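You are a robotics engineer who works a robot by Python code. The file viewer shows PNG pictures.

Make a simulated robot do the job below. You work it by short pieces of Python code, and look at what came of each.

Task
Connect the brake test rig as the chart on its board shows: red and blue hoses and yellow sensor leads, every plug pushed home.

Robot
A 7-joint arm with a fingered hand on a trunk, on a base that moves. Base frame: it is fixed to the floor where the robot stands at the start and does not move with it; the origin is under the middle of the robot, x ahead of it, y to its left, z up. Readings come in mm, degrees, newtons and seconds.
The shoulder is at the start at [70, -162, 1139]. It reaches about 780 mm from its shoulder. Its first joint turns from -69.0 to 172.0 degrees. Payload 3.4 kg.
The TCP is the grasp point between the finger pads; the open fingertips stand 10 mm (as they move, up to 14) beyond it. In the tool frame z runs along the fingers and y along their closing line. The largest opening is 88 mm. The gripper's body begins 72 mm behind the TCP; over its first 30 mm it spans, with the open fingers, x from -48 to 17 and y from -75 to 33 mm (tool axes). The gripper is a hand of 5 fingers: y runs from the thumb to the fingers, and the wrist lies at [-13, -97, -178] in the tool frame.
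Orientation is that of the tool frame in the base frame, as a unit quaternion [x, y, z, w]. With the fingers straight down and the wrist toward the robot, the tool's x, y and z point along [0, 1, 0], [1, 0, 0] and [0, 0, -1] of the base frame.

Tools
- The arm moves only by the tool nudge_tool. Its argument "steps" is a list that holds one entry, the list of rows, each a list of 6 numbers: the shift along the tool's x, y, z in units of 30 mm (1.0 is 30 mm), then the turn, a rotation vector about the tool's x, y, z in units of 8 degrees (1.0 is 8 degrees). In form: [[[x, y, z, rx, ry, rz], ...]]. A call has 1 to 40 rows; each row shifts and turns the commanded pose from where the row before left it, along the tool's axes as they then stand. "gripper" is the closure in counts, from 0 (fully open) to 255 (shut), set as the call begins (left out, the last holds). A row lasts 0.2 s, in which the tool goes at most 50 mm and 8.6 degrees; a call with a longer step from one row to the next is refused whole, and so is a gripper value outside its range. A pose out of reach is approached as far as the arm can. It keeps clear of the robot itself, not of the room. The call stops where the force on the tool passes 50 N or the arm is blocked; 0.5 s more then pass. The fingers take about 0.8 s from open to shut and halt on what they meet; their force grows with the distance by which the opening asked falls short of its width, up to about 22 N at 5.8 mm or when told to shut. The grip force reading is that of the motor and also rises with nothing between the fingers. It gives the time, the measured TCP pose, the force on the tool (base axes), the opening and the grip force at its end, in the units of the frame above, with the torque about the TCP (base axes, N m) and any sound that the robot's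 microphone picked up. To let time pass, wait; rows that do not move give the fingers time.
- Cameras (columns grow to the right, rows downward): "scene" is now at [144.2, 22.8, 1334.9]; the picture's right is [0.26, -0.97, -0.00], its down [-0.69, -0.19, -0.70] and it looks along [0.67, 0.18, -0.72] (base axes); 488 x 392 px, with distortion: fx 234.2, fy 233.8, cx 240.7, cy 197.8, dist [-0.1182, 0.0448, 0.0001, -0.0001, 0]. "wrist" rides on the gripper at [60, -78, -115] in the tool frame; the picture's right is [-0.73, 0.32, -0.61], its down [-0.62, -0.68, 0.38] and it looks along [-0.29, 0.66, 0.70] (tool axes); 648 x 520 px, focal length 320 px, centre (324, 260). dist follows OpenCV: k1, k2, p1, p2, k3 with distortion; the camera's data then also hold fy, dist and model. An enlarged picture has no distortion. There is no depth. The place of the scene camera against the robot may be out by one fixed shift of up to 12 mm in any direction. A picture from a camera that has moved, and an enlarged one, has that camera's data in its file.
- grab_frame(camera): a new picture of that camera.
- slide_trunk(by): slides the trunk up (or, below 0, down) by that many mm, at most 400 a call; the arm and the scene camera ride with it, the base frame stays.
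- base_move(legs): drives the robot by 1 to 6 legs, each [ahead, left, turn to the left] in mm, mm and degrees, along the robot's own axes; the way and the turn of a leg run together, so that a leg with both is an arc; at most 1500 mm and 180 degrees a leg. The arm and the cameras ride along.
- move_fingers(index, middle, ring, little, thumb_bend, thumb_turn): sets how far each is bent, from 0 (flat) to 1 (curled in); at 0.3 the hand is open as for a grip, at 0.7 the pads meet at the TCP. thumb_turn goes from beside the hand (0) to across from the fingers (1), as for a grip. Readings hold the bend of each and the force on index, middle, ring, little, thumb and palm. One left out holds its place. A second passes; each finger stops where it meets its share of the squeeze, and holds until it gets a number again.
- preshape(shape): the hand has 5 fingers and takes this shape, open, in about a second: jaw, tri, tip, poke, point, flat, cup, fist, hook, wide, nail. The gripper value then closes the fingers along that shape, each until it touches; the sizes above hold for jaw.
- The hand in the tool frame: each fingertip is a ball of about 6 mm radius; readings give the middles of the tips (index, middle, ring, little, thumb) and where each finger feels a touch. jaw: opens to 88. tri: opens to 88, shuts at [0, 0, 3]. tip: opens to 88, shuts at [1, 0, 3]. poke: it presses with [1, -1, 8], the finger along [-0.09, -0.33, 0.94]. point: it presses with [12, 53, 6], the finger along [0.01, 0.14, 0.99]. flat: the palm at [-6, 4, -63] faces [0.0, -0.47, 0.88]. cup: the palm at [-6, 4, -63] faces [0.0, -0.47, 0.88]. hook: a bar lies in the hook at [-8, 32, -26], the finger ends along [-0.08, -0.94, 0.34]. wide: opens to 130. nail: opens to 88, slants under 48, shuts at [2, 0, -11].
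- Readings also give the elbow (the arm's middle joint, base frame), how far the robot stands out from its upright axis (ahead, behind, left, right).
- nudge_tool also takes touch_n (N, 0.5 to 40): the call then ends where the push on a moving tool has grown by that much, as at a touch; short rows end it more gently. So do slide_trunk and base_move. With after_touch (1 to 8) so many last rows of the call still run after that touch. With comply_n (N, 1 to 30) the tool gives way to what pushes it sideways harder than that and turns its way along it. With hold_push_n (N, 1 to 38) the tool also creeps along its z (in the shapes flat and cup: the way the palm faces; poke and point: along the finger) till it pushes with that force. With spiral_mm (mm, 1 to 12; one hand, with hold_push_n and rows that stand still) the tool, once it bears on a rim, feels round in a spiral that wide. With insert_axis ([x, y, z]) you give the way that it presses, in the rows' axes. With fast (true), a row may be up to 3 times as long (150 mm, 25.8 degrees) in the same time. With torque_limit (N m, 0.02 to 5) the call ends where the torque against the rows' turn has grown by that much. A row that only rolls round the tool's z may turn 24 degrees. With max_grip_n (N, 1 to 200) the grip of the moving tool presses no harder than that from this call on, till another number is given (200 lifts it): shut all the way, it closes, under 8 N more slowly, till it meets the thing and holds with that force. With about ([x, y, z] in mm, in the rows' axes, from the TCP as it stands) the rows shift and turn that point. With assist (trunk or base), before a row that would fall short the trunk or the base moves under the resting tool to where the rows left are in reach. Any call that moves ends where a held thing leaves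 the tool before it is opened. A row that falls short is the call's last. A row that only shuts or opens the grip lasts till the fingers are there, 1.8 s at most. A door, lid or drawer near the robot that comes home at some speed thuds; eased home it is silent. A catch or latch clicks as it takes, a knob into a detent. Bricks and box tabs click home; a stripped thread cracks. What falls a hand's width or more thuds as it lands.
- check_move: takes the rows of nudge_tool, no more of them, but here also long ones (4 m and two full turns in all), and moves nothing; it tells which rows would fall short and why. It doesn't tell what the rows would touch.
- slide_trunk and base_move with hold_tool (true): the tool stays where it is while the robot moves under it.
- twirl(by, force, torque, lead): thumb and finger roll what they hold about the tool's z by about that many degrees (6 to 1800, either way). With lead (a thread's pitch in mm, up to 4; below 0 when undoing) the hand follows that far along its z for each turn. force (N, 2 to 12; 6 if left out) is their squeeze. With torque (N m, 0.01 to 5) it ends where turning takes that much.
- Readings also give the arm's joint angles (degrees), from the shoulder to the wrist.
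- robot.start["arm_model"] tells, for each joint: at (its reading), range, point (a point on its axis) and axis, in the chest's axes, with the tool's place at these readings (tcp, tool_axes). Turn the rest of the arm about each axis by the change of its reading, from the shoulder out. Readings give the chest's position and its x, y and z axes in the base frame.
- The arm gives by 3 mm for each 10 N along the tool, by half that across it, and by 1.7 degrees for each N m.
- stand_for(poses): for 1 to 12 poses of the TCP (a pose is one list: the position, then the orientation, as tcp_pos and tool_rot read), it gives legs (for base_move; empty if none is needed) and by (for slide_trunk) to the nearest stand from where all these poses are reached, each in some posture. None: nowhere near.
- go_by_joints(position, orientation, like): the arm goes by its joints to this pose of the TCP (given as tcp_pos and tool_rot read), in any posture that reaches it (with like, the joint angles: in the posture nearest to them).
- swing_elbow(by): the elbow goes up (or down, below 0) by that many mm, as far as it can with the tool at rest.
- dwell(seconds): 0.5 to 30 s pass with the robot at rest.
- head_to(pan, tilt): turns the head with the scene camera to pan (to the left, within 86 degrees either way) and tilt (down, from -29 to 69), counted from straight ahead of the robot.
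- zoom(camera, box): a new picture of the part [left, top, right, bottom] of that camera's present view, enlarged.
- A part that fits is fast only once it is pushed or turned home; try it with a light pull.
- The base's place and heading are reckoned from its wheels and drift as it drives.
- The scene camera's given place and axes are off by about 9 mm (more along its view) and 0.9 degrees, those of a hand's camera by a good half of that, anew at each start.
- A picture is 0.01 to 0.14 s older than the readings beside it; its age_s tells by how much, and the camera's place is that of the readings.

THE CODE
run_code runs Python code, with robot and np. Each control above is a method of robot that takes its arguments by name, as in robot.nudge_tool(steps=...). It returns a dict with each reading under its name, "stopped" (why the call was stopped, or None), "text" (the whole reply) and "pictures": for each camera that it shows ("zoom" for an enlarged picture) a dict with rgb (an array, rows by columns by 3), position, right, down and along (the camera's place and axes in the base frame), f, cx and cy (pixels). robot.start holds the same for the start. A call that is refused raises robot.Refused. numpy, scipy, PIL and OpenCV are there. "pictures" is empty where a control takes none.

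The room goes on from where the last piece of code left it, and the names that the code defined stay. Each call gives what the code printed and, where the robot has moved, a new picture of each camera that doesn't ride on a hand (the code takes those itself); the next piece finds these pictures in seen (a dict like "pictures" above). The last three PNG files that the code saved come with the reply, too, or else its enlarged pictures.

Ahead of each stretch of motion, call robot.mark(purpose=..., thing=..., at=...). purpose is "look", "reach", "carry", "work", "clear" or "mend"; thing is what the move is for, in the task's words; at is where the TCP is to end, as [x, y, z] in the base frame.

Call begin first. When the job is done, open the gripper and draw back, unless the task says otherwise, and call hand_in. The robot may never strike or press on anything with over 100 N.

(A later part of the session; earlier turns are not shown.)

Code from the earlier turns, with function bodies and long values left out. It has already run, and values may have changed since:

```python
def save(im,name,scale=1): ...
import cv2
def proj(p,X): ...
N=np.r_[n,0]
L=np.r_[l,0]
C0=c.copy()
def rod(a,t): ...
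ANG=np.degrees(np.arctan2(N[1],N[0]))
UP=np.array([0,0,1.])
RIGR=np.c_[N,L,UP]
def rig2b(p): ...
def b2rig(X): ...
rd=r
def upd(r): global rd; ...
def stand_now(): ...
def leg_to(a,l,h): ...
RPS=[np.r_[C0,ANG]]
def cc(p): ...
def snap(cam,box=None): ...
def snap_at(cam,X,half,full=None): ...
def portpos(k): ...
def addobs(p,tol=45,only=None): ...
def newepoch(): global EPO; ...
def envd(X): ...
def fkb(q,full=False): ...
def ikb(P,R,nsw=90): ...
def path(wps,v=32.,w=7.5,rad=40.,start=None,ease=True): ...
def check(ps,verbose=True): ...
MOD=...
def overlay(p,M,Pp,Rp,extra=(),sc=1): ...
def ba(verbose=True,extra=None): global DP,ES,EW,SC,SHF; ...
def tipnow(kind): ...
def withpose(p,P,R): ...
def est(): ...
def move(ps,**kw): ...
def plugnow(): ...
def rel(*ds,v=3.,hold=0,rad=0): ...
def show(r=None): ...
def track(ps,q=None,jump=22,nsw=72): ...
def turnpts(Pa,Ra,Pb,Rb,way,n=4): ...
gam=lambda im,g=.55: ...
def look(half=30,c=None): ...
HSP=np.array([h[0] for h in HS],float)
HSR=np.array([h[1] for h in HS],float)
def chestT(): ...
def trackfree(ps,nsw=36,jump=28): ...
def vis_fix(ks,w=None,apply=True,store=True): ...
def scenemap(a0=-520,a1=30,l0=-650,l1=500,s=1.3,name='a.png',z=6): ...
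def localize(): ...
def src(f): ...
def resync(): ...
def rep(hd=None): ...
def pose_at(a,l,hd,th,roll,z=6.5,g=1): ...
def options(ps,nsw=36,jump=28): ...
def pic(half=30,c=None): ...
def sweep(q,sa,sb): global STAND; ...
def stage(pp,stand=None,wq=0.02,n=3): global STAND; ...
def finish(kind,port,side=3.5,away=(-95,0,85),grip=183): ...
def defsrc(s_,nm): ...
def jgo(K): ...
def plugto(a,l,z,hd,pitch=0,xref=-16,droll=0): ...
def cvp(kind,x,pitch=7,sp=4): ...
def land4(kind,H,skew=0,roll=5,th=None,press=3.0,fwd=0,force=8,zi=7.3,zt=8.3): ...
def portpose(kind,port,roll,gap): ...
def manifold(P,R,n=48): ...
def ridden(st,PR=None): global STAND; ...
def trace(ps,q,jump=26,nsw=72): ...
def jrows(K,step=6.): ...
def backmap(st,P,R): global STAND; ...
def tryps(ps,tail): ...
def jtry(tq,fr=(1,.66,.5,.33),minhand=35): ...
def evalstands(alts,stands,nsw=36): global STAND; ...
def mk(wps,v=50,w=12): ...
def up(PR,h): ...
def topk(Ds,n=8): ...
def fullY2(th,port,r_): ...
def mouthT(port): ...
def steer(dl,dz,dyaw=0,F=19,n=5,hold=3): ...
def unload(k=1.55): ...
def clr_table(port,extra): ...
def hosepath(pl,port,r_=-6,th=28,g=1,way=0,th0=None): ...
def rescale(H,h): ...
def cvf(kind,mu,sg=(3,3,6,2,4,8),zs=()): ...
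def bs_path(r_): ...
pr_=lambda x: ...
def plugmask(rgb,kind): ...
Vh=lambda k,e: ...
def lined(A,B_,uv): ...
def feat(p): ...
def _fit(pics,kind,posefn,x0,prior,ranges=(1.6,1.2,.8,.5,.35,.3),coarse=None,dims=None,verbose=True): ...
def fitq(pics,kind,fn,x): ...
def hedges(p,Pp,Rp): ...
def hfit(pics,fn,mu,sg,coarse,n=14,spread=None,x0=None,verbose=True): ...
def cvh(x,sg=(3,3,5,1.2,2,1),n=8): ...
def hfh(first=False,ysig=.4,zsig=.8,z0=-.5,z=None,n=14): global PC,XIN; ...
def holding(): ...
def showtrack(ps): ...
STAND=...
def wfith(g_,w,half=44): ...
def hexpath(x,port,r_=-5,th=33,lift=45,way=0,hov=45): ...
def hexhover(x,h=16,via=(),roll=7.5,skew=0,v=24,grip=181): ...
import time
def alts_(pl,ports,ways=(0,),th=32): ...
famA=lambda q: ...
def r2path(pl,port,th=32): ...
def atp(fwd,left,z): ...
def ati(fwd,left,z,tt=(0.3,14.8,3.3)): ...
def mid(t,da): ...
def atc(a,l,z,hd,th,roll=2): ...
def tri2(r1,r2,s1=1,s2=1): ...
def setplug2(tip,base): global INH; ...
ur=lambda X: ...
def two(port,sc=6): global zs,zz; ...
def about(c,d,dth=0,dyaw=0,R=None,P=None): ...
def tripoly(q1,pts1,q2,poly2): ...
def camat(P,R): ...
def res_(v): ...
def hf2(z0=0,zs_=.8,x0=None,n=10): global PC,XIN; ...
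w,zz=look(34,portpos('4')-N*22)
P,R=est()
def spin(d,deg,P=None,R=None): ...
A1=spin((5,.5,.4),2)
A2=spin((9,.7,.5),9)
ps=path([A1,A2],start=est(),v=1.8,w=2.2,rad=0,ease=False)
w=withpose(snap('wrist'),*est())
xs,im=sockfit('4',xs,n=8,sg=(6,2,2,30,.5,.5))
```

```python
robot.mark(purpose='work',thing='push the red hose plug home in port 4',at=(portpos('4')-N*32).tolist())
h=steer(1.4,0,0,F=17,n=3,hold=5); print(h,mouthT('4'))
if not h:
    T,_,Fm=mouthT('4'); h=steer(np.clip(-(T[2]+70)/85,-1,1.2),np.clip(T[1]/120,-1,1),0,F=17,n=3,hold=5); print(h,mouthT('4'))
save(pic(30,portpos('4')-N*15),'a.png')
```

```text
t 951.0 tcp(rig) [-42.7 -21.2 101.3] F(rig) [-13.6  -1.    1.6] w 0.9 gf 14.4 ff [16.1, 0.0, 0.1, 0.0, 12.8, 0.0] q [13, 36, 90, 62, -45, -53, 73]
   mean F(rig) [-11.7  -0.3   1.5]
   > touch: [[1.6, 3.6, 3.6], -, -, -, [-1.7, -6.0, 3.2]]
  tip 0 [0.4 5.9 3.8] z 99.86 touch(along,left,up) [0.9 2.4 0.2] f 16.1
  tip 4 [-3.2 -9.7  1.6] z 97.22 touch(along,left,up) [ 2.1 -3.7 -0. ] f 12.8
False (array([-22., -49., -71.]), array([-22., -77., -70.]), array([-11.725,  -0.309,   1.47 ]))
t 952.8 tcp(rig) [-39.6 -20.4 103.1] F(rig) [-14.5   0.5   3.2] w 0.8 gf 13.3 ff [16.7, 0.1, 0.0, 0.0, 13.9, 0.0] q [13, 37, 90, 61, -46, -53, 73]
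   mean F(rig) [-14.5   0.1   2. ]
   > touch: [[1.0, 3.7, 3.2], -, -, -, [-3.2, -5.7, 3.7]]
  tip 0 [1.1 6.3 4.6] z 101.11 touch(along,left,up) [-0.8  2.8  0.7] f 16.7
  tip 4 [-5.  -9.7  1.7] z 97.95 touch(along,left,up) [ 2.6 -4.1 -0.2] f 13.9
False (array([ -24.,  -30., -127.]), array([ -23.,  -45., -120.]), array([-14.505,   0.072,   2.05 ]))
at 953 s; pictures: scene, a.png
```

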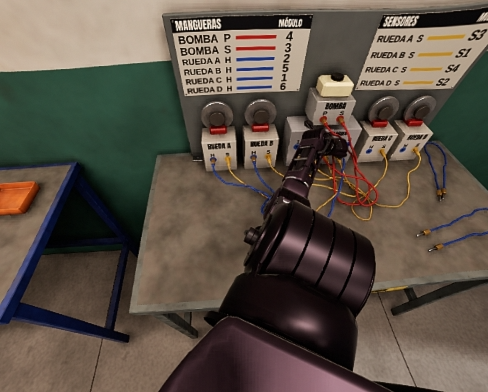

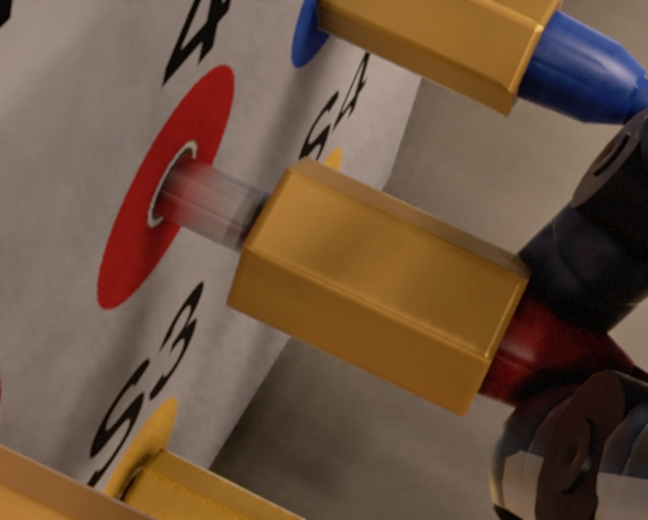

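```python
h=home('4',F=17,it=3)
save(pic(30,portpos('4')-N*15),'a.png')
```

```text
steer 1.5 -0.4
t 954.6 tcp(rig) [-36.9 -19.5 100.6] F(rig) [-14.2  -1.7   4.2] w 0.9 gf 14.4 ff [17.4, 0.0, 0.1, 0.0, 12.8, 0.0] q [13, 37, 89, 60, -46, -52, 74]
   mean F(rig) [-13.6  -1.8   3. ]
   > touch: [[0.9, 4.1, 3.5], -, -, -, [-3.2, -5.8, 2.6]]
  tip 0 [1.1 6.3 4.6] z 100.09 touch(along,left,up) [-0.7  2.3  0.5] f 17.4
  tip 4 [-3.2 -9.2  2.1] z 97.39999999999999 touch(along,left,up) [ 0.3 -3.4  0.2] f 12.8
steer 0.5 0.2
t 956.6 tcp(rig) [-32.7 -20.6 101.8] F(rig) [-12.8  -1.6   3.5] w 0.9 gf 14.1 ff [17.2, 0.1, 0.0, 0.0, 12.5, 0.0] q [13, 38, 89, 58, -47, -52, 75]
   mean F(rig) [-12.3  -2.2   2. ]
   > touch: [[0.8, 4.3, 4.5], -, -, -, [-3.4, -6.3, 2.5]]
  tip 0 [1.1 6.3 4.6] z 100.32 touch(along,left,up) [-0.4  1.9 -0.4] f 17.2
  tip 4 [-3.2 -9.2  2.1] z 97.63 touch(along,left,up) [ 0.1 -2.9  0.1] f 12.5
steer -0.0 -0.3
t 958.4 tcp(rig) [-30.4 -18.9 102.2] F(rig) [-14.   -2.4   4. ] w 0.9 gf 14.1 ff [18.1, 0.0, 0.0, 0.0, 13.3, 0.0] q [14, 39, 89, 56, -47, -52, 76]
   mean F(rig) [-14.1  -1.6   3.3]
   > touch: [[0.3, 3.6, 4.2], -, -, -, [-2.8, -5.7, 1.6]]
   > heard: snap
  tip 0 [1.1 6.3 4.6] z 100.34 touch(along,left,up) [-1.   2.6 -0.5] f 18.1
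  tip 4 [-5.5 -9.2  1.7] z 97.00999999999999 touch(along,left,up) [ 2.5 -3.1  1.9] f 13.3
True (array([-15.,   3., -72.]), array([ -23.,  -45., -130.]), array([-14.135,  -1.578,   3.33 ]))
at 958 s; pictures: scene, a.png
```

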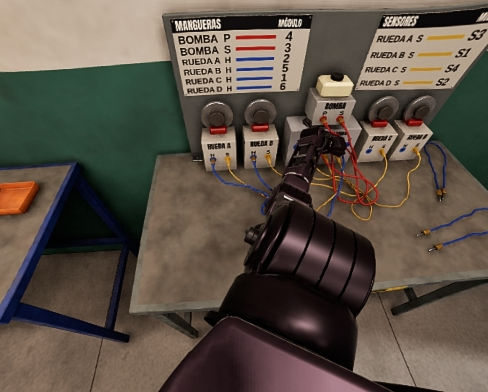

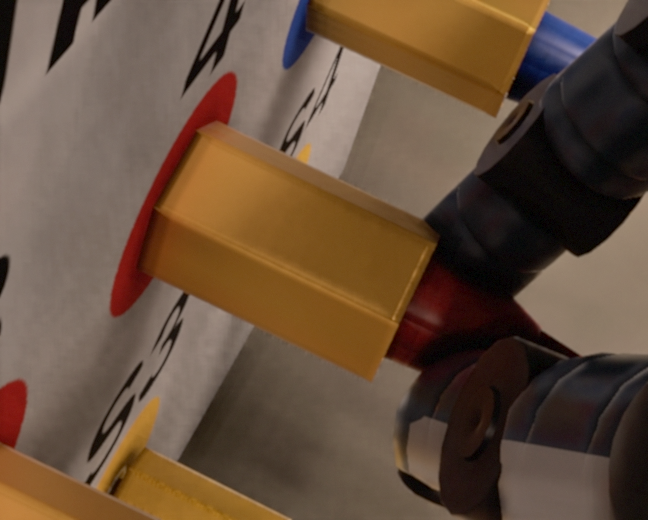

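```python
BACK=18
ok=finish('h','4',side=1.5,away=(-125,75,60),grip=195); print(ok)
```

```text
t 959.7 tcp(rig) [-32.5 -19.2 101.2] F(rig) [ 1.7 -1.2  3.6] w 0.8 gf 13.7 ff [15.1, 0.1, 0.0, 0.0, 10.6, 0.1] q [13, 37, 90, 60, -46, -52, 74]
   mean F(rig) [ 1.4 -2.4  3.5]
   > touch: [[1.5, 3.9, 4.4], -, -, -, [-1.2, -4.9, 2.8]]
t 960.4 tcp(rig) [-32.9 -19.1 101.3] F(rig) [ 4.1 -2.   2.6] w 0.8 gf 13.8 ff [14.5, 0.0, 0.0, 0.0, 10.3, 0.0] q [13, 37, 90, 61, -46, -52, 74]
   mean F(rig) [ 3.2 -2.2  2.4]
   > touch: [[2.5, 3.8, 3.5], -, -, -, [0.3, -5.1, 3.1]]
PULL 3.2
10 rows; hand clearance 6.3 | every row is in reach
meas-plan [-2.5  0.8  1.1] 0.51 t 962.9 tcp(rig) [-160.9   57.2  161.4] F(rig) [-0.5  1.6 -0.9] w 21.2 gf 0.1 ff [0.0, 0.0, 0.0, 0.0, 0.1, 0.0] q [23, 13, 92, 113, -41, -69, 46]
True
at 963 s; pictures: scene, a.png
```

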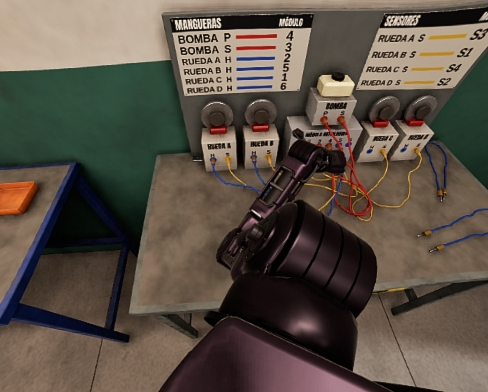

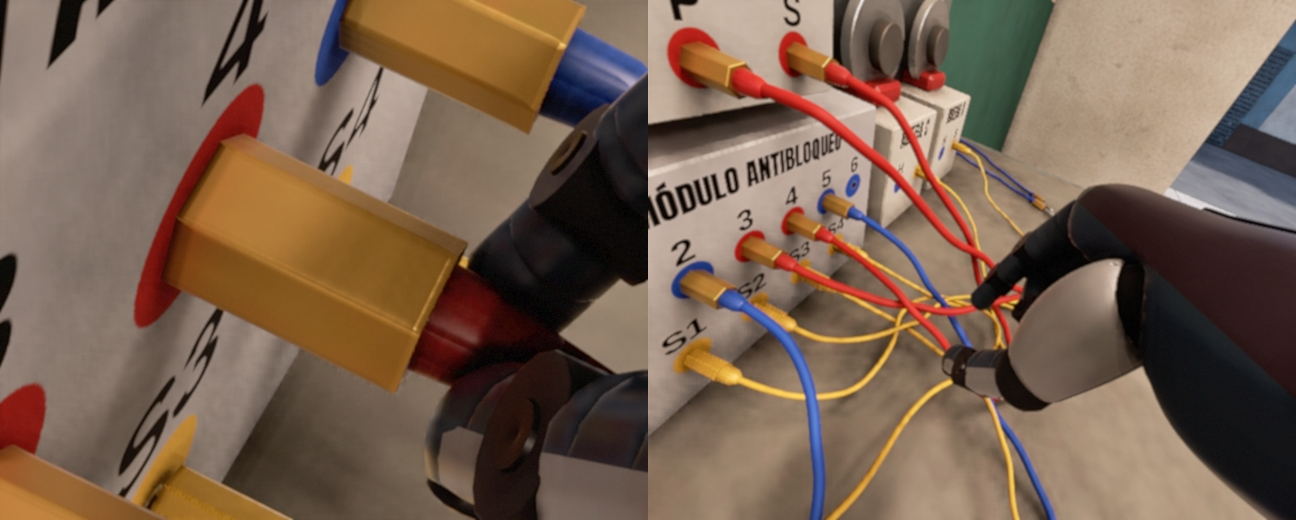

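```python
full=scenemap(-520,140,-680,60,s=1.4,name='a.png')
z=snap('scene',[380,120,488,270]); save(cv2.resize(gam(z['rgb'],.8),None,fx=2,fy=2,interpolation=cv2.INTER_CUBIC),'b.png')
print(stand_now())
```

```text
(np.float64(-742.0831570227606), np.float64(311.2393768042617), np.float64(60.30455431159999), np.float64(451.7087138188256))
at 963 s; pictures: a.png, b.png
```

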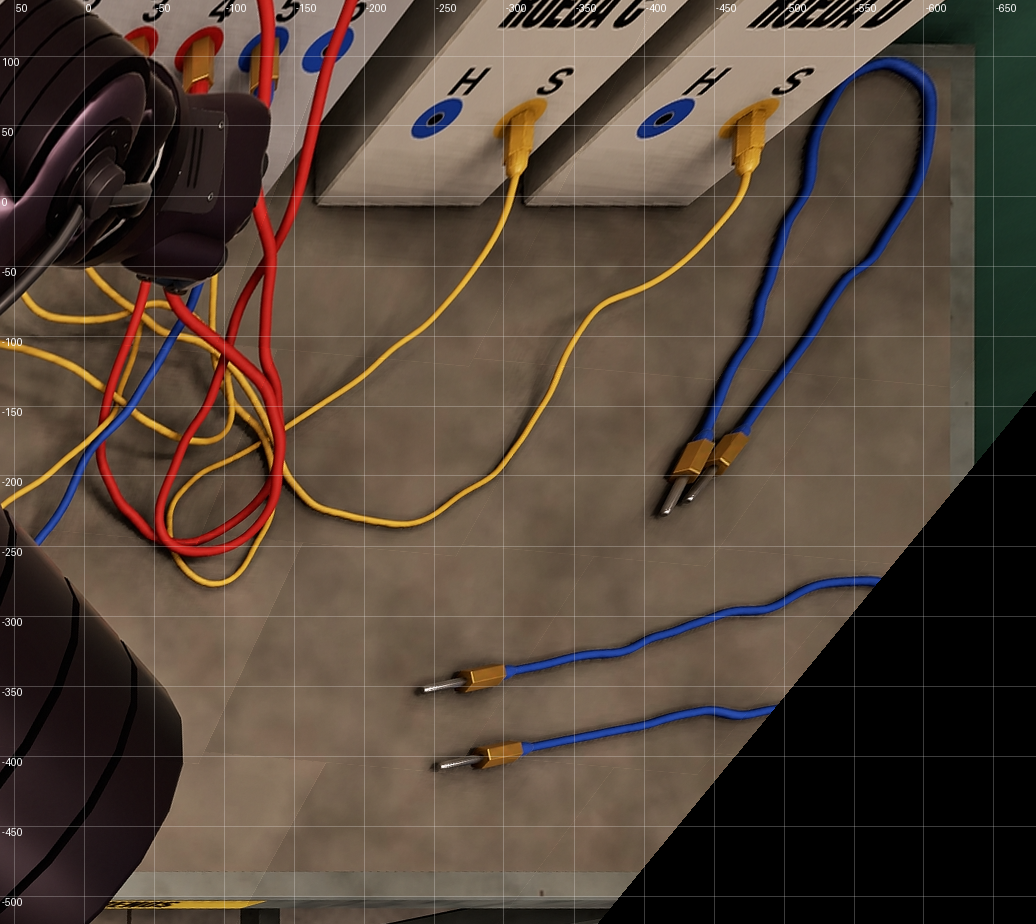

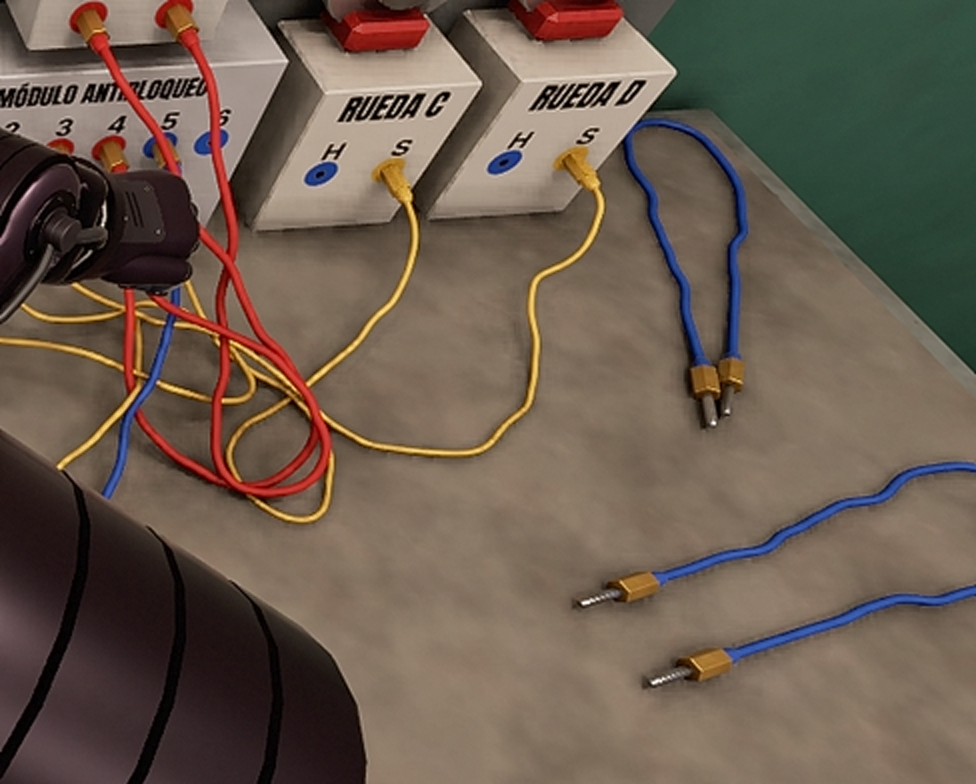

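```python
t0=time.time()
Aa=[(('CH',0),hosepath((-345,-283,101),'CH',r_=-3,th=30))]
Ab=[(('1',0),hosepath((-400,-295,101),'1',r_=-10,th=30))]
stands=[(a,l,h,z) for a in (-700,-760) for l in (-150,-50,50,150) for h in (-15,15,45,75) for z in (380,450,520)]
Db=evalstands(Ab,stands); print(time.time()-t0)
good=[s for s in stands if Db[s][0]>0]; print(len(good))
Da=evalstands(Aa,good); topk([{s:Db[s] for s in good},Da],10); print(time.time()-t0)
```

```text
0.5832195281982422
0
0.5833287239074707
at 963 s; pictures: none, as the robot has not moved
```

```python
print(sorted([(round(v[0]),k) for k,v in Db.items()])[::-1][:12])
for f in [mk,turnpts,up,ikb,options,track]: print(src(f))
print([b2rig(p[0]).round().tolist() for p in Ab[0][1]])
```

```text
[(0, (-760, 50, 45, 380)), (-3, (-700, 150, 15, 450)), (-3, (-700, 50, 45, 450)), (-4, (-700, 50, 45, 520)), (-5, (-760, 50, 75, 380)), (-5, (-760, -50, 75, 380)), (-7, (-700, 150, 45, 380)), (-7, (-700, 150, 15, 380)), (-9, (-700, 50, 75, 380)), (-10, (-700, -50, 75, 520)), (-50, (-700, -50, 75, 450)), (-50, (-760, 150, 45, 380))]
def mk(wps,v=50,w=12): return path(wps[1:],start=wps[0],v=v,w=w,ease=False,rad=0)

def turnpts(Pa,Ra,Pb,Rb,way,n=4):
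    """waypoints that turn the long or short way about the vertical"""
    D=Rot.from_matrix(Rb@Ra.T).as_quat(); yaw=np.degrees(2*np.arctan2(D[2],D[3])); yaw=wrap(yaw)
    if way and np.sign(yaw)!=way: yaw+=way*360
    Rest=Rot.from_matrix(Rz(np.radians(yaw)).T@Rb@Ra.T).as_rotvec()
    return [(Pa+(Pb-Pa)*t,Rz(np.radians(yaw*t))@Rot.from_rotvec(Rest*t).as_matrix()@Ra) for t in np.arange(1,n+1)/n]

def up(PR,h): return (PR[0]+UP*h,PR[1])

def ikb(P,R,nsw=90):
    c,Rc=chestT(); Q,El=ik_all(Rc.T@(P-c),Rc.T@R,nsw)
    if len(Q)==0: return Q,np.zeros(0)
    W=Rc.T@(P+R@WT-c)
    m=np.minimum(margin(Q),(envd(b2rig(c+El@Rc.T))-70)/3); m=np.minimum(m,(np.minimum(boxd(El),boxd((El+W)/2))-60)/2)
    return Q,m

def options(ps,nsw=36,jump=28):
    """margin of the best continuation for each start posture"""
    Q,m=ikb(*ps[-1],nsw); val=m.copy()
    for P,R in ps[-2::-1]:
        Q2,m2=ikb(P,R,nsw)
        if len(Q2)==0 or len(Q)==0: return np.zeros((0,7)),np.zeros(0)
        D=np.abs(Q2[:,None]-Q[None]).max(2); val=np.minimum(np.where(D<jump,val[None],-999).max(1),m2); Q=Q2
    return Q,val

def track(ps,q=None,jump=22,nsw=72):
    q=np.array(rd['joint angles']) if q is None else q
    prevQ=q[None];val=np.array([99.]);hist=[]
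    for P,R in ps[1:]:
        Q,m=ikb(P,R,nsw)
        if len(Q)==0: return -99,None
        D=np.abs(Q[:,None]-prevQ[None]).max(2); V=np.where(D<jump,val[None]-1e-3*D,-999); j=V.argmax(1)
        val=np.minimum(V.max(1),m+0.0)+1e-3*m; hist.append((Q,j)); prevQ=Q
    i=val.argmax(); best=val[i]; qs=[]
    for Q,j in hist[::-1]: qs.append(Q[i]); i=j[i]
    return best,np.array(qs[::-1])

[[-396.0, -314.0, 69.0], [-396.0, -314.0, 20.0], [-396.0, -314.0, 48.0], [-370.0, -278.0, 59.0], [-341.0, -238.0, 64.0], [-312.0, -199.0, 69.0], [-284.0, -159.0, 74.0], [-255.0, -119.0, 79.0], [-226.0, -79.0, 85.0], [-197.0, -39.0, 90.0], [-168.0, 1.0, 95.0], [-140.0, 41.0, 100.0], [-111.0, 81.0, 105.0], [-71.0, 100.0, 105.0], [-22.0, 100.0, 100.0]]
at 963 s; pictures: none, as the robot has not moved
```

```python
def wp(a,l,z,hd,th=32,ro=1): return pose_at(a,l,hd,th,ro,z)
pb1=mk([wp(-396,-313,60,101),wp(-396,-313,7.5,101),wp(-396,-313,35,101),wp(-380,-100,40,80),wp(-310,60,70,42),wp(-190,112,125,8,28,-4),wp(-100,100,118,0,25,-8),wp(-72,100,98,0,25,-8),wp(-25,100,98,0,30,-8)],v=40,w=10)
pa1=mk([wp(-341,-301,60,101),wp(-341,-301,7.5,101),wp(-341,-301,35,101),wp(-260,-225,50,45),wp(-150,-202,64,5,28,-2),wp(-72,-202,58,0,22,-3),wp(-25,-202,58,0,32,-3)],v=40,w=10)
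t0=time.time()
stands=[(a,l,h,z) for a in (-685,-730,-780) for l in range(-200,251,50) for h in range(-30,106,15) for z in (330,380,430,480,530)]
Db=evalstands([('b',pb1)],stands); print(time.time()-t0)
good=[s for s in stands if Db[s][0]>0]; print(len(good))
Da=evalstands([('a',pa1)],good); _=topk([{s:Db[s] for s in good}],8); print(); _=topk([{s:Db[s] for s in good},Da],8); print(time.time()-t0)
```

```text
7.209629058837891
0

7.209853649139404
at 963 s; pictures: none, as the robot has not moved
```

```python
print(sorted([(round(v[0]),k) for k,v in Db.items()])[::-1][:8])
Da=evalstands([('a',pa1)],stands); _=topk([Da],8)
p1=mk([wp(-310,60,70,42),wp(-190,112,125,8,28,-4),wp(-100,100,118,0,25,-8),wp(-72,100,98,0,25,-8),wp(-25,100,98,0,30,-8)],v=40,w=10)
pk=mk([wp(-396,-313,60,101),wp(-396,-313,7.5,101),wp(-396,-313,35,101),wp(-385,-200,35,70)],v=40,w=10)
stands2=stands+[(a,l,h,z) for a in (-685,-730,-780) for l in (300,350) for h in range(-30,106,15) for z in (330,380,430,480,530)]
D1=evalstands([('1',p1)],stands2); print('port 1'); _=topk([D1],8)
Dk=evalstands([('k',pk)],stands); print('pick b + a'); _=topk([Dk,Da],8)
```

```text
[(-8, (-780, 50, 60, 430)), (-8, (-780, 0, 60, 430)), (-9, (-730, 0, 75, 480)), (-9, (-780, 100, 45, 430)), (-10, (-730, -50, 90, 480)), (-10, (-730, -50, 75, 480)), (-10, (-730, -100, 90, 480)), (-11, (-730, 0, 60, 480))]
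(-730, 50, 30, 530) [(22, 'a')]
       [-43  42  34  60 124 -56 -57] [ 42  17  63  28 -87 -38 120]
(-685, 100, 15, 530) [(21, 'a')]
       [-28  71 -29  56   3  49  93] [ 35  11  28  38 -57 -45 115]
(-730, 100, 15, 480) [(19, 'a')]
       [-35  62  13  62 137 -54 -56] [ 51   9  54  27 -85 -40 112]
(-685, 50, 30, 530) [(19, 'a')]
       [-47  33  43  66 115 -61 -56] [ 27   9  51  56 -59 -46 104]
(-730, 0, 30, 530) [(18, 'a')]
       [-40  31  42  75 103 -57 -43] [ 44  11  64  31 -93 -41 123]
(-730, 100, 30, 480) [(17, 'a')]
       [-49  47  41  55 128 -64 -58] [ 40  16  65  47 -66 -40  93]
(-780, -50, 45, 480) [(17, 'a')]
       [-47  23  58  84  98 -59 -31] [ 45  22  71  34 -86 -46 115]
(-730, 0, 45, 530) [(17, 'a')]
       [-47  22  58  66 108 -62 -51] [ 38  17  84  45 -85 -35 107]
port 1
(-780, 350, 60, 480) [(16, '1')]
       [-50   0  70 101  43 -35  52] [ 40  41 106  42 -91 -34  90]
(-780, 350, 45, 480) [(15, '1')]
       [-34   3  68 107  35 -48  43] [ 49  27  87  41 -94 -38  98]
(-780, 300, 60, 530) [(15, '1')]
       [-51   2  54  99  19 -27  79] [ 29  40  82  26 -81 -43 117]
(-730, 350, 45, 530) [(15, '1')]
       [-47   2  54 102  33 -29  54] [ 38  18  85  53 -80 -37  94]
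(-780, 250, 60, 530) [(15, '1')]
       [-47  -1  51 106   8 -34  86] [ 34  35  81  31 -86 -46 118]
(-780, 100, 75, 480) [(14, '1')]
       [ 33  -8 130 126  16 -67  -7] [  53   35  111   45 -122  -43  117]
(-780, 200, 60, 530) [(14, '1')]
       [ 29  -6 129 111  24 -67 -21] [ 39  31  80  29 -93 -50 122]
(-780, 300, 60, 480) [(14, '1')]
       [-52  -1  61 109  26 -36  73] [ 42  34  98  48 -89 -38  93]
pick b + a
(-685, 100, 15, 530) [(25, 'k'), (21, 'a')]
       [-38  73 -32  59  19  53  80] [-37  74 -43  96 100  38  19]
       [-28  71 -29  56   3  49  93] [ 35  11  28  38 -57 -45 115]
(-730, 50, 30, 530) [(21, 'k'), (22, 'a')]
       [-39  77 -57  63  58  60  61] [-24  76 -68  98 114  56  22]
       [-43  42  34  60 124 -56 -57] [ 42  17  63  28 -87 -38 120]
(-730, 100, 15, 480) [(20, 'k'), (19, 'a')]
       [-46  54  28  67 129 -58 -56] [-34  12  45 105  66 -52  -4]
       [-35  62  13  62 137 -54 -56] [ 51   9  54  27 -85 -40 112]
(-685, 50, 30, 530) [(18, 'k'), (19, 'a')]
       [131 105 129  67  60  62  55] [150 106 111 100 112  62  21]
       [-47  33  43  66 115 -61 -56] [ 27   9  51  56 -59 -46 104]
(-730, 0, 30, 530) [(24, 'k'), (18, 'a')]
       [-14  82 -86  78  72  58  48] [-33  72 -51 105 121  52   7]
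       [-40  31  42  75 103 -57 -43] [ 44  11  64  31 -93 -41 123]
(-685, 150, 0, 480) [(17, 'k'), (16, 'a')]
       [-20  68  -8  58 142 -60 -65] [-33  27  30 101  73 -47  -6]
       [  1  67 -25  53 139 -60 -60] [ 47   5  18  30 -57 -45 111]
(-780, -50, 45, 480) [(15, 'k'), (17, 'a')]
       [-49  14  65  89  97 -65 -35] [-50   1  41 116  43 -31  32]
       [-47  23  58  84  98 -59 -31] [ 45  22  71  34 -86 -46 115]
(-780, 0, 45, 480) [(14, 'k'), (16, 'a')]
       [-51  20  65  76 105 -67 -44] [-47  -1  53 109  62 -37  10]
       [-50  29  58  71 109 -61 -41] [ 45  26  79  33 -89 -40 110]
at 963 s; pictures: none, as the robot has not moved
```

```python
def prof(ps,st,nsw=72):
    global STAND
    STAND=st
    try:
        out=[]
        for P,R in ps:
            Q,m=ikb(P,R,nsw); out.append(round(m.max()) if len(m) else -99)
        b,qs=trackfree(ps,nsw,jump=34)
    finally: STAND=None
    return out,round(b),qs
for st in [(-780,50,60,430),(-730,50,45,480),(-730,100,45,500),(-760,100,45,480),(-730,100,30,500),(-700,100,45,520),(-750,50,60,500)]:
    o,b,qs=prof(pb1,st); print(st,b,o)
o,b,qs=prof(pb1,(-750,50,60,500)); print(qs.round().astype(int) if qs is not None else None)
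```

```text
(-780, 50, 60, 430) -5 [2, 5, 4, 8, 12, 15, 11, 10, 8, 9, 9, 6, 7, 10, 12, 13, 17, 21, 28, 33, 32]
(-730, 50, 45, 480) -10 [8, 12, 10, 13, 17, 18, 13, 13, 12, 13, 13, 12, 8, -2, -4, -3, 1, 7, 11, 17, 23]
(-730, 100, 45, 500) -99 [6, -99, -99, 12, 16, 19, 18, 14, 14, 13, 15, 17, 16, 5, 1, 1, 5, 9, 14, 19, 25]
(-760, 100, 45, 480) -99 [7, -99, -99, 12, 15, 19, 21, 19, 16, 17, 19, 15, 14, 4, 3, 4, 7, 12, 17, 22, 30]
(-730, 100, 30, 500) -99 [14, 17, 17, 20, 23, 26, 27, 29, 27, 24, 20, 19, 16, 4, -4, -2, -1, 2, 5, 12, -99]
(-700, 100, 45, 520) -99 [1, -99, -99, 12, 15, 18, 16, 15, 13, 14, 13, 17, 19, 6, -2, -1, 2, 7, 11, 16, 20]
(-750, 50, 60, 500) -99 [5, -99, -99, 11, 16, 15, 10, 10, 8, 8, 11, 18, 13, 5, 7, 10, 13, 19, 24, 30, 32]
None
at 963 s; pictures: none, as the robot has not moved
```

```python
fam=lambda q:q[0]<10 and q[2]>10 and q[5]<0
st3=[(a,l,h,z) for a in (-685,-720,-760) for l in range(-125,126,25) for h in (10,20,30,40,50) for z in (440,480,520)]
Fa=evalfam([('a',pa1)],st3,fam); gd=[s for s in st3 if Fa[s][0]>12]; Fk=evalfam([('k',pk)],gd,fam)
rk=topk([{s:Fa[s] for s in gd},Fk],10)
print([(s,round(D1[s][0])) for s in sorted(D1,key=lambda s:-D1[s][0])[:30]])
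```

```text
(-720, 75, 20, 520) [(20, 'a'), (21, 'k')]
       [-39  57  12  60 142 -50 -63] [-39  57  12  60 142 -50 -63]
       [-44  44  33  64 122 -60 -58] [-44  44  33  64 122 -60 -58]
(-685, 100, 10, 520) [(19, 'a'), (22, 'k')]
       [-27  55  11  60 125 -57 -57] [-27  55  11  60 125 -57 -57]
       [-41  56  13  63 137 -55 -66] [-41  56  13  63 137 -55 -66]
(-685, 100, 20, 520) [(19, 'a'), (18, 'k')]
       [-43  53  19  57 140 -56 -66] [-43  53  19  57 140 -56 -66]
       [-48  44  33  59 128 -63 -66] [-48  44  33  59 128 -63 -66]
(-720, 50, 20, 520) [(18, 'a'), (21, 'k')]
       [-44  58  10  68 146 -43 -63] [-44  58  10  68 146 -43 -63]
       [-45  40  34  72 117 -57 -53] [-45  40  34  72 117 -57 -53]
(-760, 0, 40, 520) [(18, 'a'), (18, 'k')]
       [-45  30  50  68 109 -58 -47] [-45  30  50  68 109 -58 -47]
       [-48  22  56  72 107 -63 -50] [-48  22  56  72 107 -63 -50]
(-685, 75, 20, 520) [(18, 'a'), (17, 'k')]
       [-48  54  18  66 143 -49 -65] [-48  54  18  66 143 -49 -65]
       [-47  37  40  68 116 -64 -58] [-47  37  40  68 116 -64 -58]
(-720, 100, 10, 480) [(17, 'a'), (24, 'k')]
       [-25  57  15  65 120 -59 -47] [-25  57  15  65 120 -59 -47]
       [-42  58  21  69 131 -56 -55] [-42  58  21  69 131 -56 -55]
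(-720, 25, 30, 520) [(17, 'a'), (17, 'k')]
       [-46  36  40  72 114 -55 -49] [-46  36  40  72 114 -55 -49]
       [-47  26  51  75 106 -64 -51] [-47  26  51  75 106 -64 -51]
(-720, 100, 20, 480) [(20, 'a'), (17, 'k')]
       [-45  56  27  62 133 -57 -56] [-45  56  27  62 133 -57 -56]
       [-49  46  40  66 122 -64 -55] [-49  46  40  66 122 -64 -55]
(-760, 25, 30, 480) [(17, 'a'), (17, 'k')]
       [-48  42  41  75 115 -54 -41] [-48  42  41  75 115 -54 -41]
       [-49  31  52  80 106 -63 -42] [-49  31  52  80 106 -63 -42]
[((-780, 350, 60, 480), 16), ((-780, 350, 45, 480), 15), ((-780, 300, 60, 530), 15), ((-730, 350, 45, 530), 15), ((-780, 250, 60, 530), 15), ((-780, 100, 75, 480), 14), ((-780, 200, 60, 530), 14), ((-780, 300, 60, 480), 14), ((-780, 350, 75, 480), 13), ((-780, 350, 45, 330), 13), ((-780, 250, 75, 530), 13), ((-780, 350, 45, 380), 13), ((-730, 350, 60, 530), 13), ((-780, 350, 30, 480), 12), ((-730, 350, 30, 530), 12), ((-780, 350, 30, 330), 11), ((-780, 350, 45, 430), 11), ((-780, 300, 45, 480), 11), ((-730, -100, 105, 480), 11), ((-780, 300, 75, 480), 11), ((-780, 250, 60, 480), 11), ((-730, 300, 45, 530), 10), ((-780, 300, 45, 380), 10), ((-780, 150, 60, 480), 10), ((-780, 200, 75, 530), 10), ((-780, 150, 75, 480), 10), ((-780, 0, 105, 430), 9), ((-780, 50, 75, 480), 9), ((-780, 150, 75, 530), 9), ((-730, 300, 60, 530), 9)]
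at 963 s; pictures: none, as the robot has not moved
```

```python
SA=(-760,0,40,518)
pa_=mk([wp(-341,-301,110,101),wp(-341,-301,7.5,101),wp(-341,-301,35,101),wp(-260,-225,50,45),wp(-150,-202,64,5,28,-2),wp(-72,-202,58,0,22,-3),wp(-25,-202,58,0,32,-3)],v=40,w=10)
cands=stage(pa_,SA)
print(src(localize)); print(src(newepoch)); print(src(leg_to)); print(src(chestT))
sn=stand_now()
STAND=tuple(sn[:3])+(518,)
try:
    for q_ in cands: 
        Pq,Rq=fkb(q_); print(b2rig(Pq).round())
    qn=np.array(rd['joint angles'])
    for t in np.linspace(0,1,7): print(b2rig(fkb(qn+(cands[0]-qn)*t)[0]).round())
finally: STAND=None
```

```text
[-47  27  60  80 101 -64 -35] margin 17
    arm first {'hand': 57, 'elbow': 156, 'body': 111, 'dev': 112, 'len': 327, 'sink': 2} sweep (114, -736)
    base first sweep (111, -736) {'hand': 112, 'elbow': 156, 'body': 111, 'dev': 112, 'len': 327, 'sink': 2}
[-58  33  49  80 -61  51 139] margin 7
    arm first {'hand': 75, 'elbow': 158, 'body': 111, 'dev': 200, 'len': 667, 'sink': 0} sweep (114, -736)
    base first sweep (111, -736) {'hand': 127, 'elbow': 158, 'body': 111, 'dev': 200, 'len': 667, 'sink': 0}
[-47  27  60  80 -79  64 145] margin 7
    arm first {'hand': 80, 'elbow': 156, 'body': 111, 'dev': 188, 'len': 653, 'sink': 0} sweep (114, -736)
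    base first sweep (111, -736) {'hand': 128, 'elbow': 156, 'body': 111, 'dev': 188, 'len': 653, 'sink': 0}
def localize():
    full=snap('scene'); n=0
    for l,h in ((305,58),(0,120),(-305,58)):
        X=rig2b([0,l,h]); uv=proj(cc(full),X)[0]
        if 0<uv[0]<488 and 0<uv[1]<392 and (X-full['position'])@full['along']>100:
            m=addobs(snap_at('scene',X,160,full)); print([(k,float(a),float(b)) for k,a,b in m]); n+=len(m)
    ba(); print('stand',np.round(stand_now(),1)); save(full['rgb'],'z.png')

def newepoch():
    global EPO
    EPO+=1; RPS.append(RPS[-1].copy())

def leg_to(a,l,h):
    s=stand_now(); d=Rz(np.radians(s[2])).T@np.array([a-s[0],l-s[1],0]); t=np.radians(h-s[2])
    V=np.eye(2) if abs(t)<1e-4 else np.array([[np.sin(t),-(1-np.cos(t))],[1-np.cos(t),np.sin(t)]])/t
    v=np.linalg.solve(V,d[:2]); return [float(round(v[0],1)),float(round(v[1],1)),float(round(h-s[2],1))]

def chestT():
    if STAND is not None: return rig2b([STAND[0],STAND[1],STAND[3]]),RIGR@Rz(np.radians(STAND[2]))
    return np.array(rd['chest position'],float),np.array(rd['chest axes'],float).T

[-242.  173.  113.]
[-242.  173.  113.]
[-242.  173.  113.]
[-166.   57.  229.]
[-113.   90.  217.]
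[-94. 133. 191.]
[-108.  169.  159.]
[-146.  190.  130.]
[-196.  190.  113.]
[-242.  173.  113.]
at 963 s; pictures: none, as the robot has not moved
```

```python
Ht=wp(-341,-301,110,101)
robot.mark(purpose='reach',thing='near plug of the front blue hose',at=Ht[0].tolist())
upd(robot.slide_trunk(by=float(SA[3]-stand_now()[3]))); resync(); show()
STAND=SA; cA,RA=chestT(); STAND=None; cN,RN=chestT()
Pt=cN+RN@RA.T@(Ht[0]-cA); Rt=RN@RA.T@Ht[1]; print(b2rig(Pt))
ps=path([(Pt,Rt)],start=est(),v=30,w=7.5)
showtrack(ps); check(ps)
```

```text
t 964.3 tcp(rig) [-161.4   56.5  228.5] F(rig) [ 0.5  0.2 -0.3] w 21.2 gf 0.0 ff [0.0, 0.0, 0.0, 0.1, 0.0, 0.1] q [22, 13, 92, 113, -41, -69, 46]
[-240.701  171.651  112.311]
margin 7 [[45, 16, 106, 113, -38, -52, 19], [-34, 8, 75, 117, 21, -64, 54], [-41, 12, 74, 100, 70, -58, 2], [-47, 27, 60, 80, 101, -64, -35]]
19 rows; hand clearance 106.1 | every row is in reach
at 964 s; pictures: scene
```

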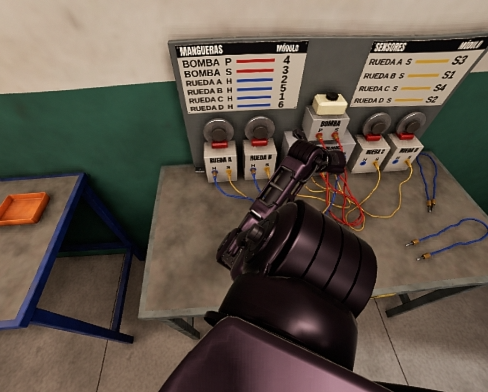

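```python
move(ps,gripper=188)
print(np.round(rd['joint angles']), sweep(np.array(rd['joint angles']),stand_now(),SA))
RP_old=[r.copy() for r in RPS]; keep=(C0.copy(),ANG)
upd(robot.base_move(legs=[leg_to(*SA[:3])])); show(); resync()
print(np.round(stand_now(),1))
s=snap('scene'); q=cc(s); print({k:proj(q,portpos(k))[0].round() for k in ('1','6','CH','DH')})
```

```text
meas-plan [-0.  -1.1  0.1] 0.1 t 969.3 tcp(rig) [-240.9  170.5  111.4] F(rig) [-0.6 -0.2  0.4] w 23.3 gf 0.1 ff [0.1, 0.0, 0.0, 0.0, 0.0, 0.0] q [-45, 25, 63, 81, 97, -68, -34]
[-45.  25.  63.  81.  97. -68. -34.] (116, -736)
t 971.8 tcp(rig) [-343.2 -300.9  111.9] F(rig) [ 0.3 -0.1 -0.4] w 23.3 gf 0.0 ff [0.0, 0.0, 0.0, 0.0, 0.0, 0.0] q [-45, 25, 63, 81, 97, -68, -34]
[-763.3    8.8   39.7  518.8]
{'1': array([143., 181.]), '6': array([195., 164.]), 'CH': array([221., 163.]), 'DH': array([254., 152.])}
at 972 s; pictures: scene
```

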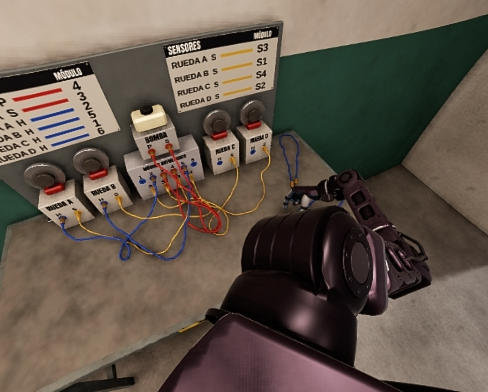

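```python
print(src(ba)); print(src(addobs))
newepoch(); localize(); resync(); print(b2rig(est()[0]))
s=snap('scene'); z=snap('scene',[50,120,290,280]); save(cv2.resize(gam(z['rgb'],.8),None,fx=2.4,fy=2.4,interpolation=cv2.INTER_CUBIC),'a.png')
w=withpose(snap('wrist'),*est()); save(gam(w['rgb'],.75),'b.png')
```

```text
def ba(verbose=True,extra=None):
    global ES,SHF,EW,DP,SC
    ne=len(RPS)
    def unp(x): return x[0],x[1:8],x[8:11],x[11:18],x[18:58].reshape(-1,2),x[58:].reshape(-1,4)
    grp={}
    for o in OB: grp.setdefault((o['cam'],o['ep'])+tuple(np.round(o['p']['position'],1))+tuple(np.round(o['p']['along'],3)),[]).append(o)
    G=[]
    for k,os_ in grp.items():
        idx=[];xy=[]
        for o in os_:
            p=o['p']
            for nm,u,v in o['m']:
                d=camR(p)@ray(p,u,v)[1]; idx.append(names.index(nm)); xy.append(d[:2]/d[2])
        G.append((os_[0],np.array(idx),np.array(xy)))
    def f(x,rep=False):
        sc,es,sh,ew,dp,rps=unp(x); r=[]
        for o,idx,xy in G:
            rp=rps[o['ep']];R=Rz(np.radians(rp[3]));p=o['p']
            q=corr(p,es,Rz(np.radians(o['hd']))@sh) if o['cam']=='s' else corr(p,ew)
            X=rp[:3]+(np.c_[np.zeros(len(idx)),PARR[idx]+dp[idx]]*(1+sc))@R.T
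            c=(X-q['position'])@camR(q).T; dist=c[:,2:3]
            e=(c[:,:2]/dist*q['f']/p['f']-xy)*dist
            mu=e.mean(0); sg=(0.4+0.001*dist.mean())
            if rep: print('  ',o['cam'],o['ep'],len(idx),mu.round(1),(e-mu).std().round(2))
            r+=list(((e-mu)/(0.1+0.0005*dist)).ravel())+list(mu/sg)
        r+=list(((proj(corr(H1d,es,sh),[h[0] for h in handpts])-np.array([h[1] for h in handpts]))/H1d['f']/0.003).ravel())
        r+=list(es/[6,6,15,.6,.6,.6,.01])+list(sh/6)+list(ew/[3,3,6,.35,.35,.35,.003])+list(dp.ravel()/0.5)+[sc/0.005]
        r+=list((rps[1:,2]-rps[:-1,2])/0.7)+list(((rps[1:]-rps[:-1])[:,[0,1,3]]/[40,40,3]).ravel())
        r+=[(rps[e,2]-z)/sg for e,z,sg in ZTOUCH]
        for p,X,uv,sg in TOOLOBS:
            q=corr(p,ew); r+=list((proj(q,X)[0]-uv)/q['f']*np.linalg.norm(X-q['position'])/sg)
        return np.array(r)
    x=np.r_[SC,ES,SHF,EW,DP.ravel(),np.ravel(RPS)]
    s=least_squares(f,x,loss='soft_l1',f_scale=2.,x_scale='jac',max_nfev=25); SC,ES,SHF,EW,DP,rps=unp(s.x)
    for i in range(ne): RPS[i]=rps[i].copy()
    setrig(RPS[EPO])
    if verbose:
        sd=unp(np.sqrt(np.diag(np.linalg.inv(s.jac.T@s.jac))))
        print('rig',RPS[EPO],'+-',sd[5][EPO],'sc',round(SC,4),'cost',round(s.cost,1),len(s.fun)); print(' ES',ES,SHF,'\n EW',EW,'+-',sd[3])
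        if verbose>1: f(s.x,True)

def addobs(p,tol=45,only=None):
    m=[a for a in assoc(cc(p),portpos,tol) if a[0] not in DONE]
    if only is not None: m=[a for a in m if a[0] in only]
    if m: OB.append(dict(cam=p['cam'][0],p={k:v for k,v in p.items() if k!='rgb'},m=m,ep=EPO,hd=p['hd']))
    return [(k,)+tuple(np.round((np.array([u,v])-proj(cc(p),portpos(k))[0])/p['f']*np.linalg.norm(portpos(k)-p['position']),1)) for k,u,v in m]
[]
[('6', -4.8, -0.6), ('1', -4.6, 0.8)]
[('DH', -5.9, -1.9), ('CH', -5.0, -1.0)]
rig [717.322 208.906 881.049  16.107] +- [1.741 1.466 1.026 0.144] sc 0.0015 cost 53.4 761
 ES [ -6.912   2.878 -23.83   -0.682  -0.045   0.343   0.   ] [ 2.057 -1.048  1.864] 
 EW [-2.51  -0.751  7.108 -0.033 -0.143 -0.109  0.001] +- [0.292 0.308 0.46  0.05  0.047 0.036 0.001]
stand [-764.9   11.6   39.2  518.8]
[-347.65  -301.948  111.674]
at 972 s; pictures: z.png, a.png, b.png
```

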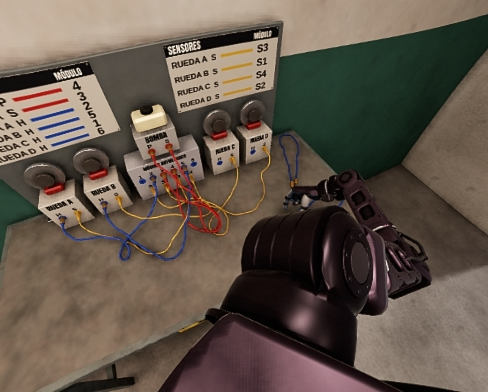

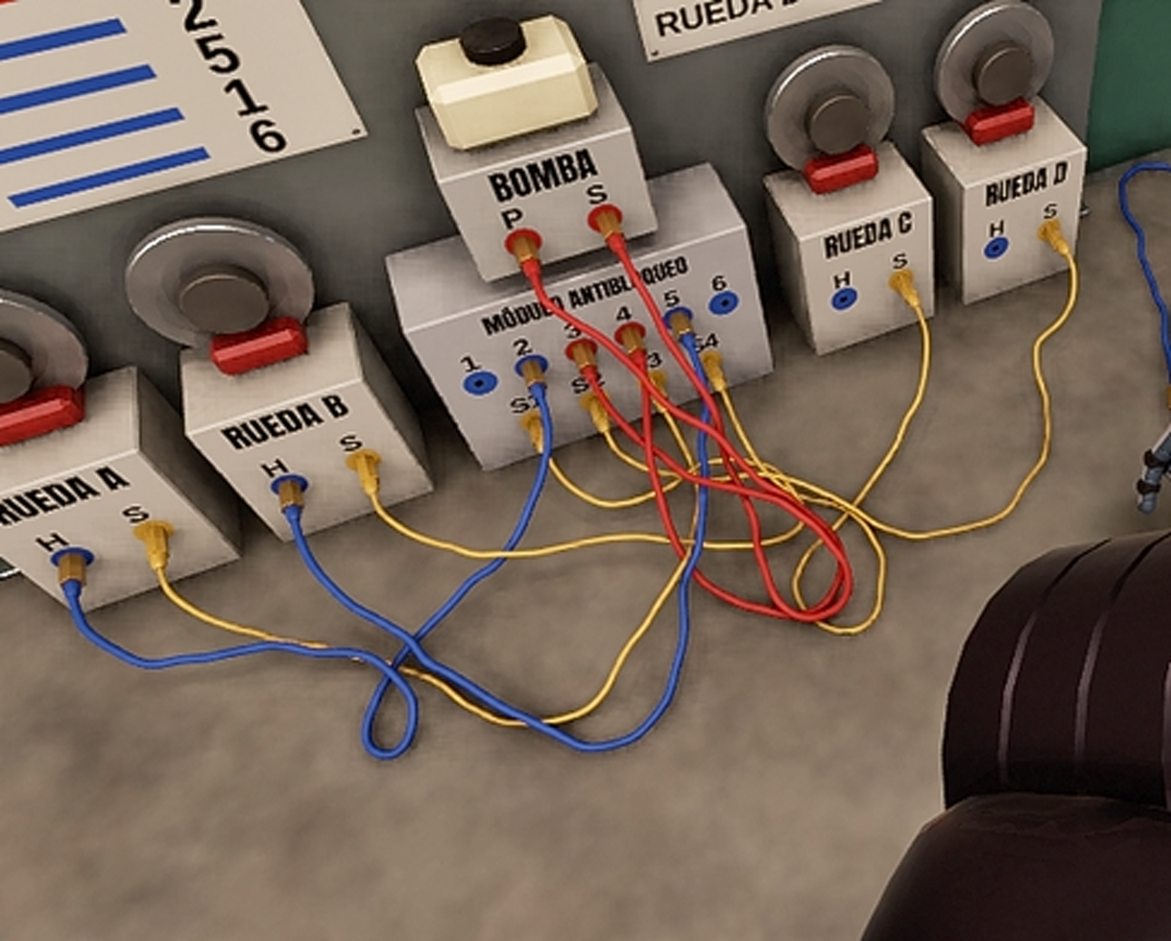

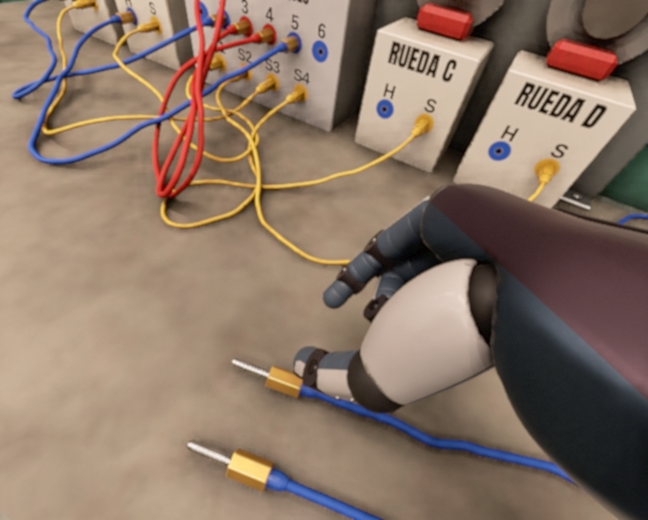

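```python
for k in ('6','CH','DH'):
    zz=withpose(snap_at('wrist',portpos(k),40,w),*est()); print(addobs(zz,only=[k]))
ba(); resync(); w=withpose(snap('wrist'),*est())
ga=pinguess(w,(233,361),(268,375)); gb=pinguess(w,(188,444),(229,461)); print(np.round(ga,1),np.round(gb,1))
xa,ia=wfith(ga,w); xb,ib=wfith(gb,w); save(np.hstack([ia,ib]),'a.png')
s=snap('scene'); z=snap_at('scene',rig2b([-170,-20,60]),260,s); save(cv2.resize(gam(z['rgb'],.8),None,fx=2,fy=2,interpolation=cv2.INTER_CUBIC),'b.png')
zw=withpose(snap('wrist',[0,0,330,265]),*est()); save(gam(zw['rgb'],.8),'c.png')
```

```text
[('6', np.float64(-1.7), np.float64(1.0))]
[('CH', np.float64(-2.0), np.float64(0.7))]
[('DH', np.float64(-2.1), np.float64(0.6))]
rig [716.599 209.698 880.545  16.117] +- [0.97  0.895 0.716 0.125] sc 0.0015 cost 54.2 769
 ES [ -6.78    2.919 -23.867  -0.687  -0.05    0.339   0.   ] [ 2.122 -0.9    1.946] 
 EW [-2.473 -0.735  7.072 -0.025 -0.143 -0.11   0.001] +- [0.288 0.302 0.454 0.048 0.044 0.036 0.001]
[-344.7 -283.1  100.7] [-399.1 -294.3  101.8]
   69.7 [-344.5 -282.5  101.6   -0.3   -0.2    1. ]
   22.5 [-346.3 -283.   102.8   -0.9    0.1    0.4]
   82.3 [-398.9 -294.1  101.8   -0.6    0.2    0.6]
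   38.7 [-399.9 -294.2  105.6   -0.9   -0.1   -0.1]
at 972 s; pictures: a.png, b.png, c.png
```

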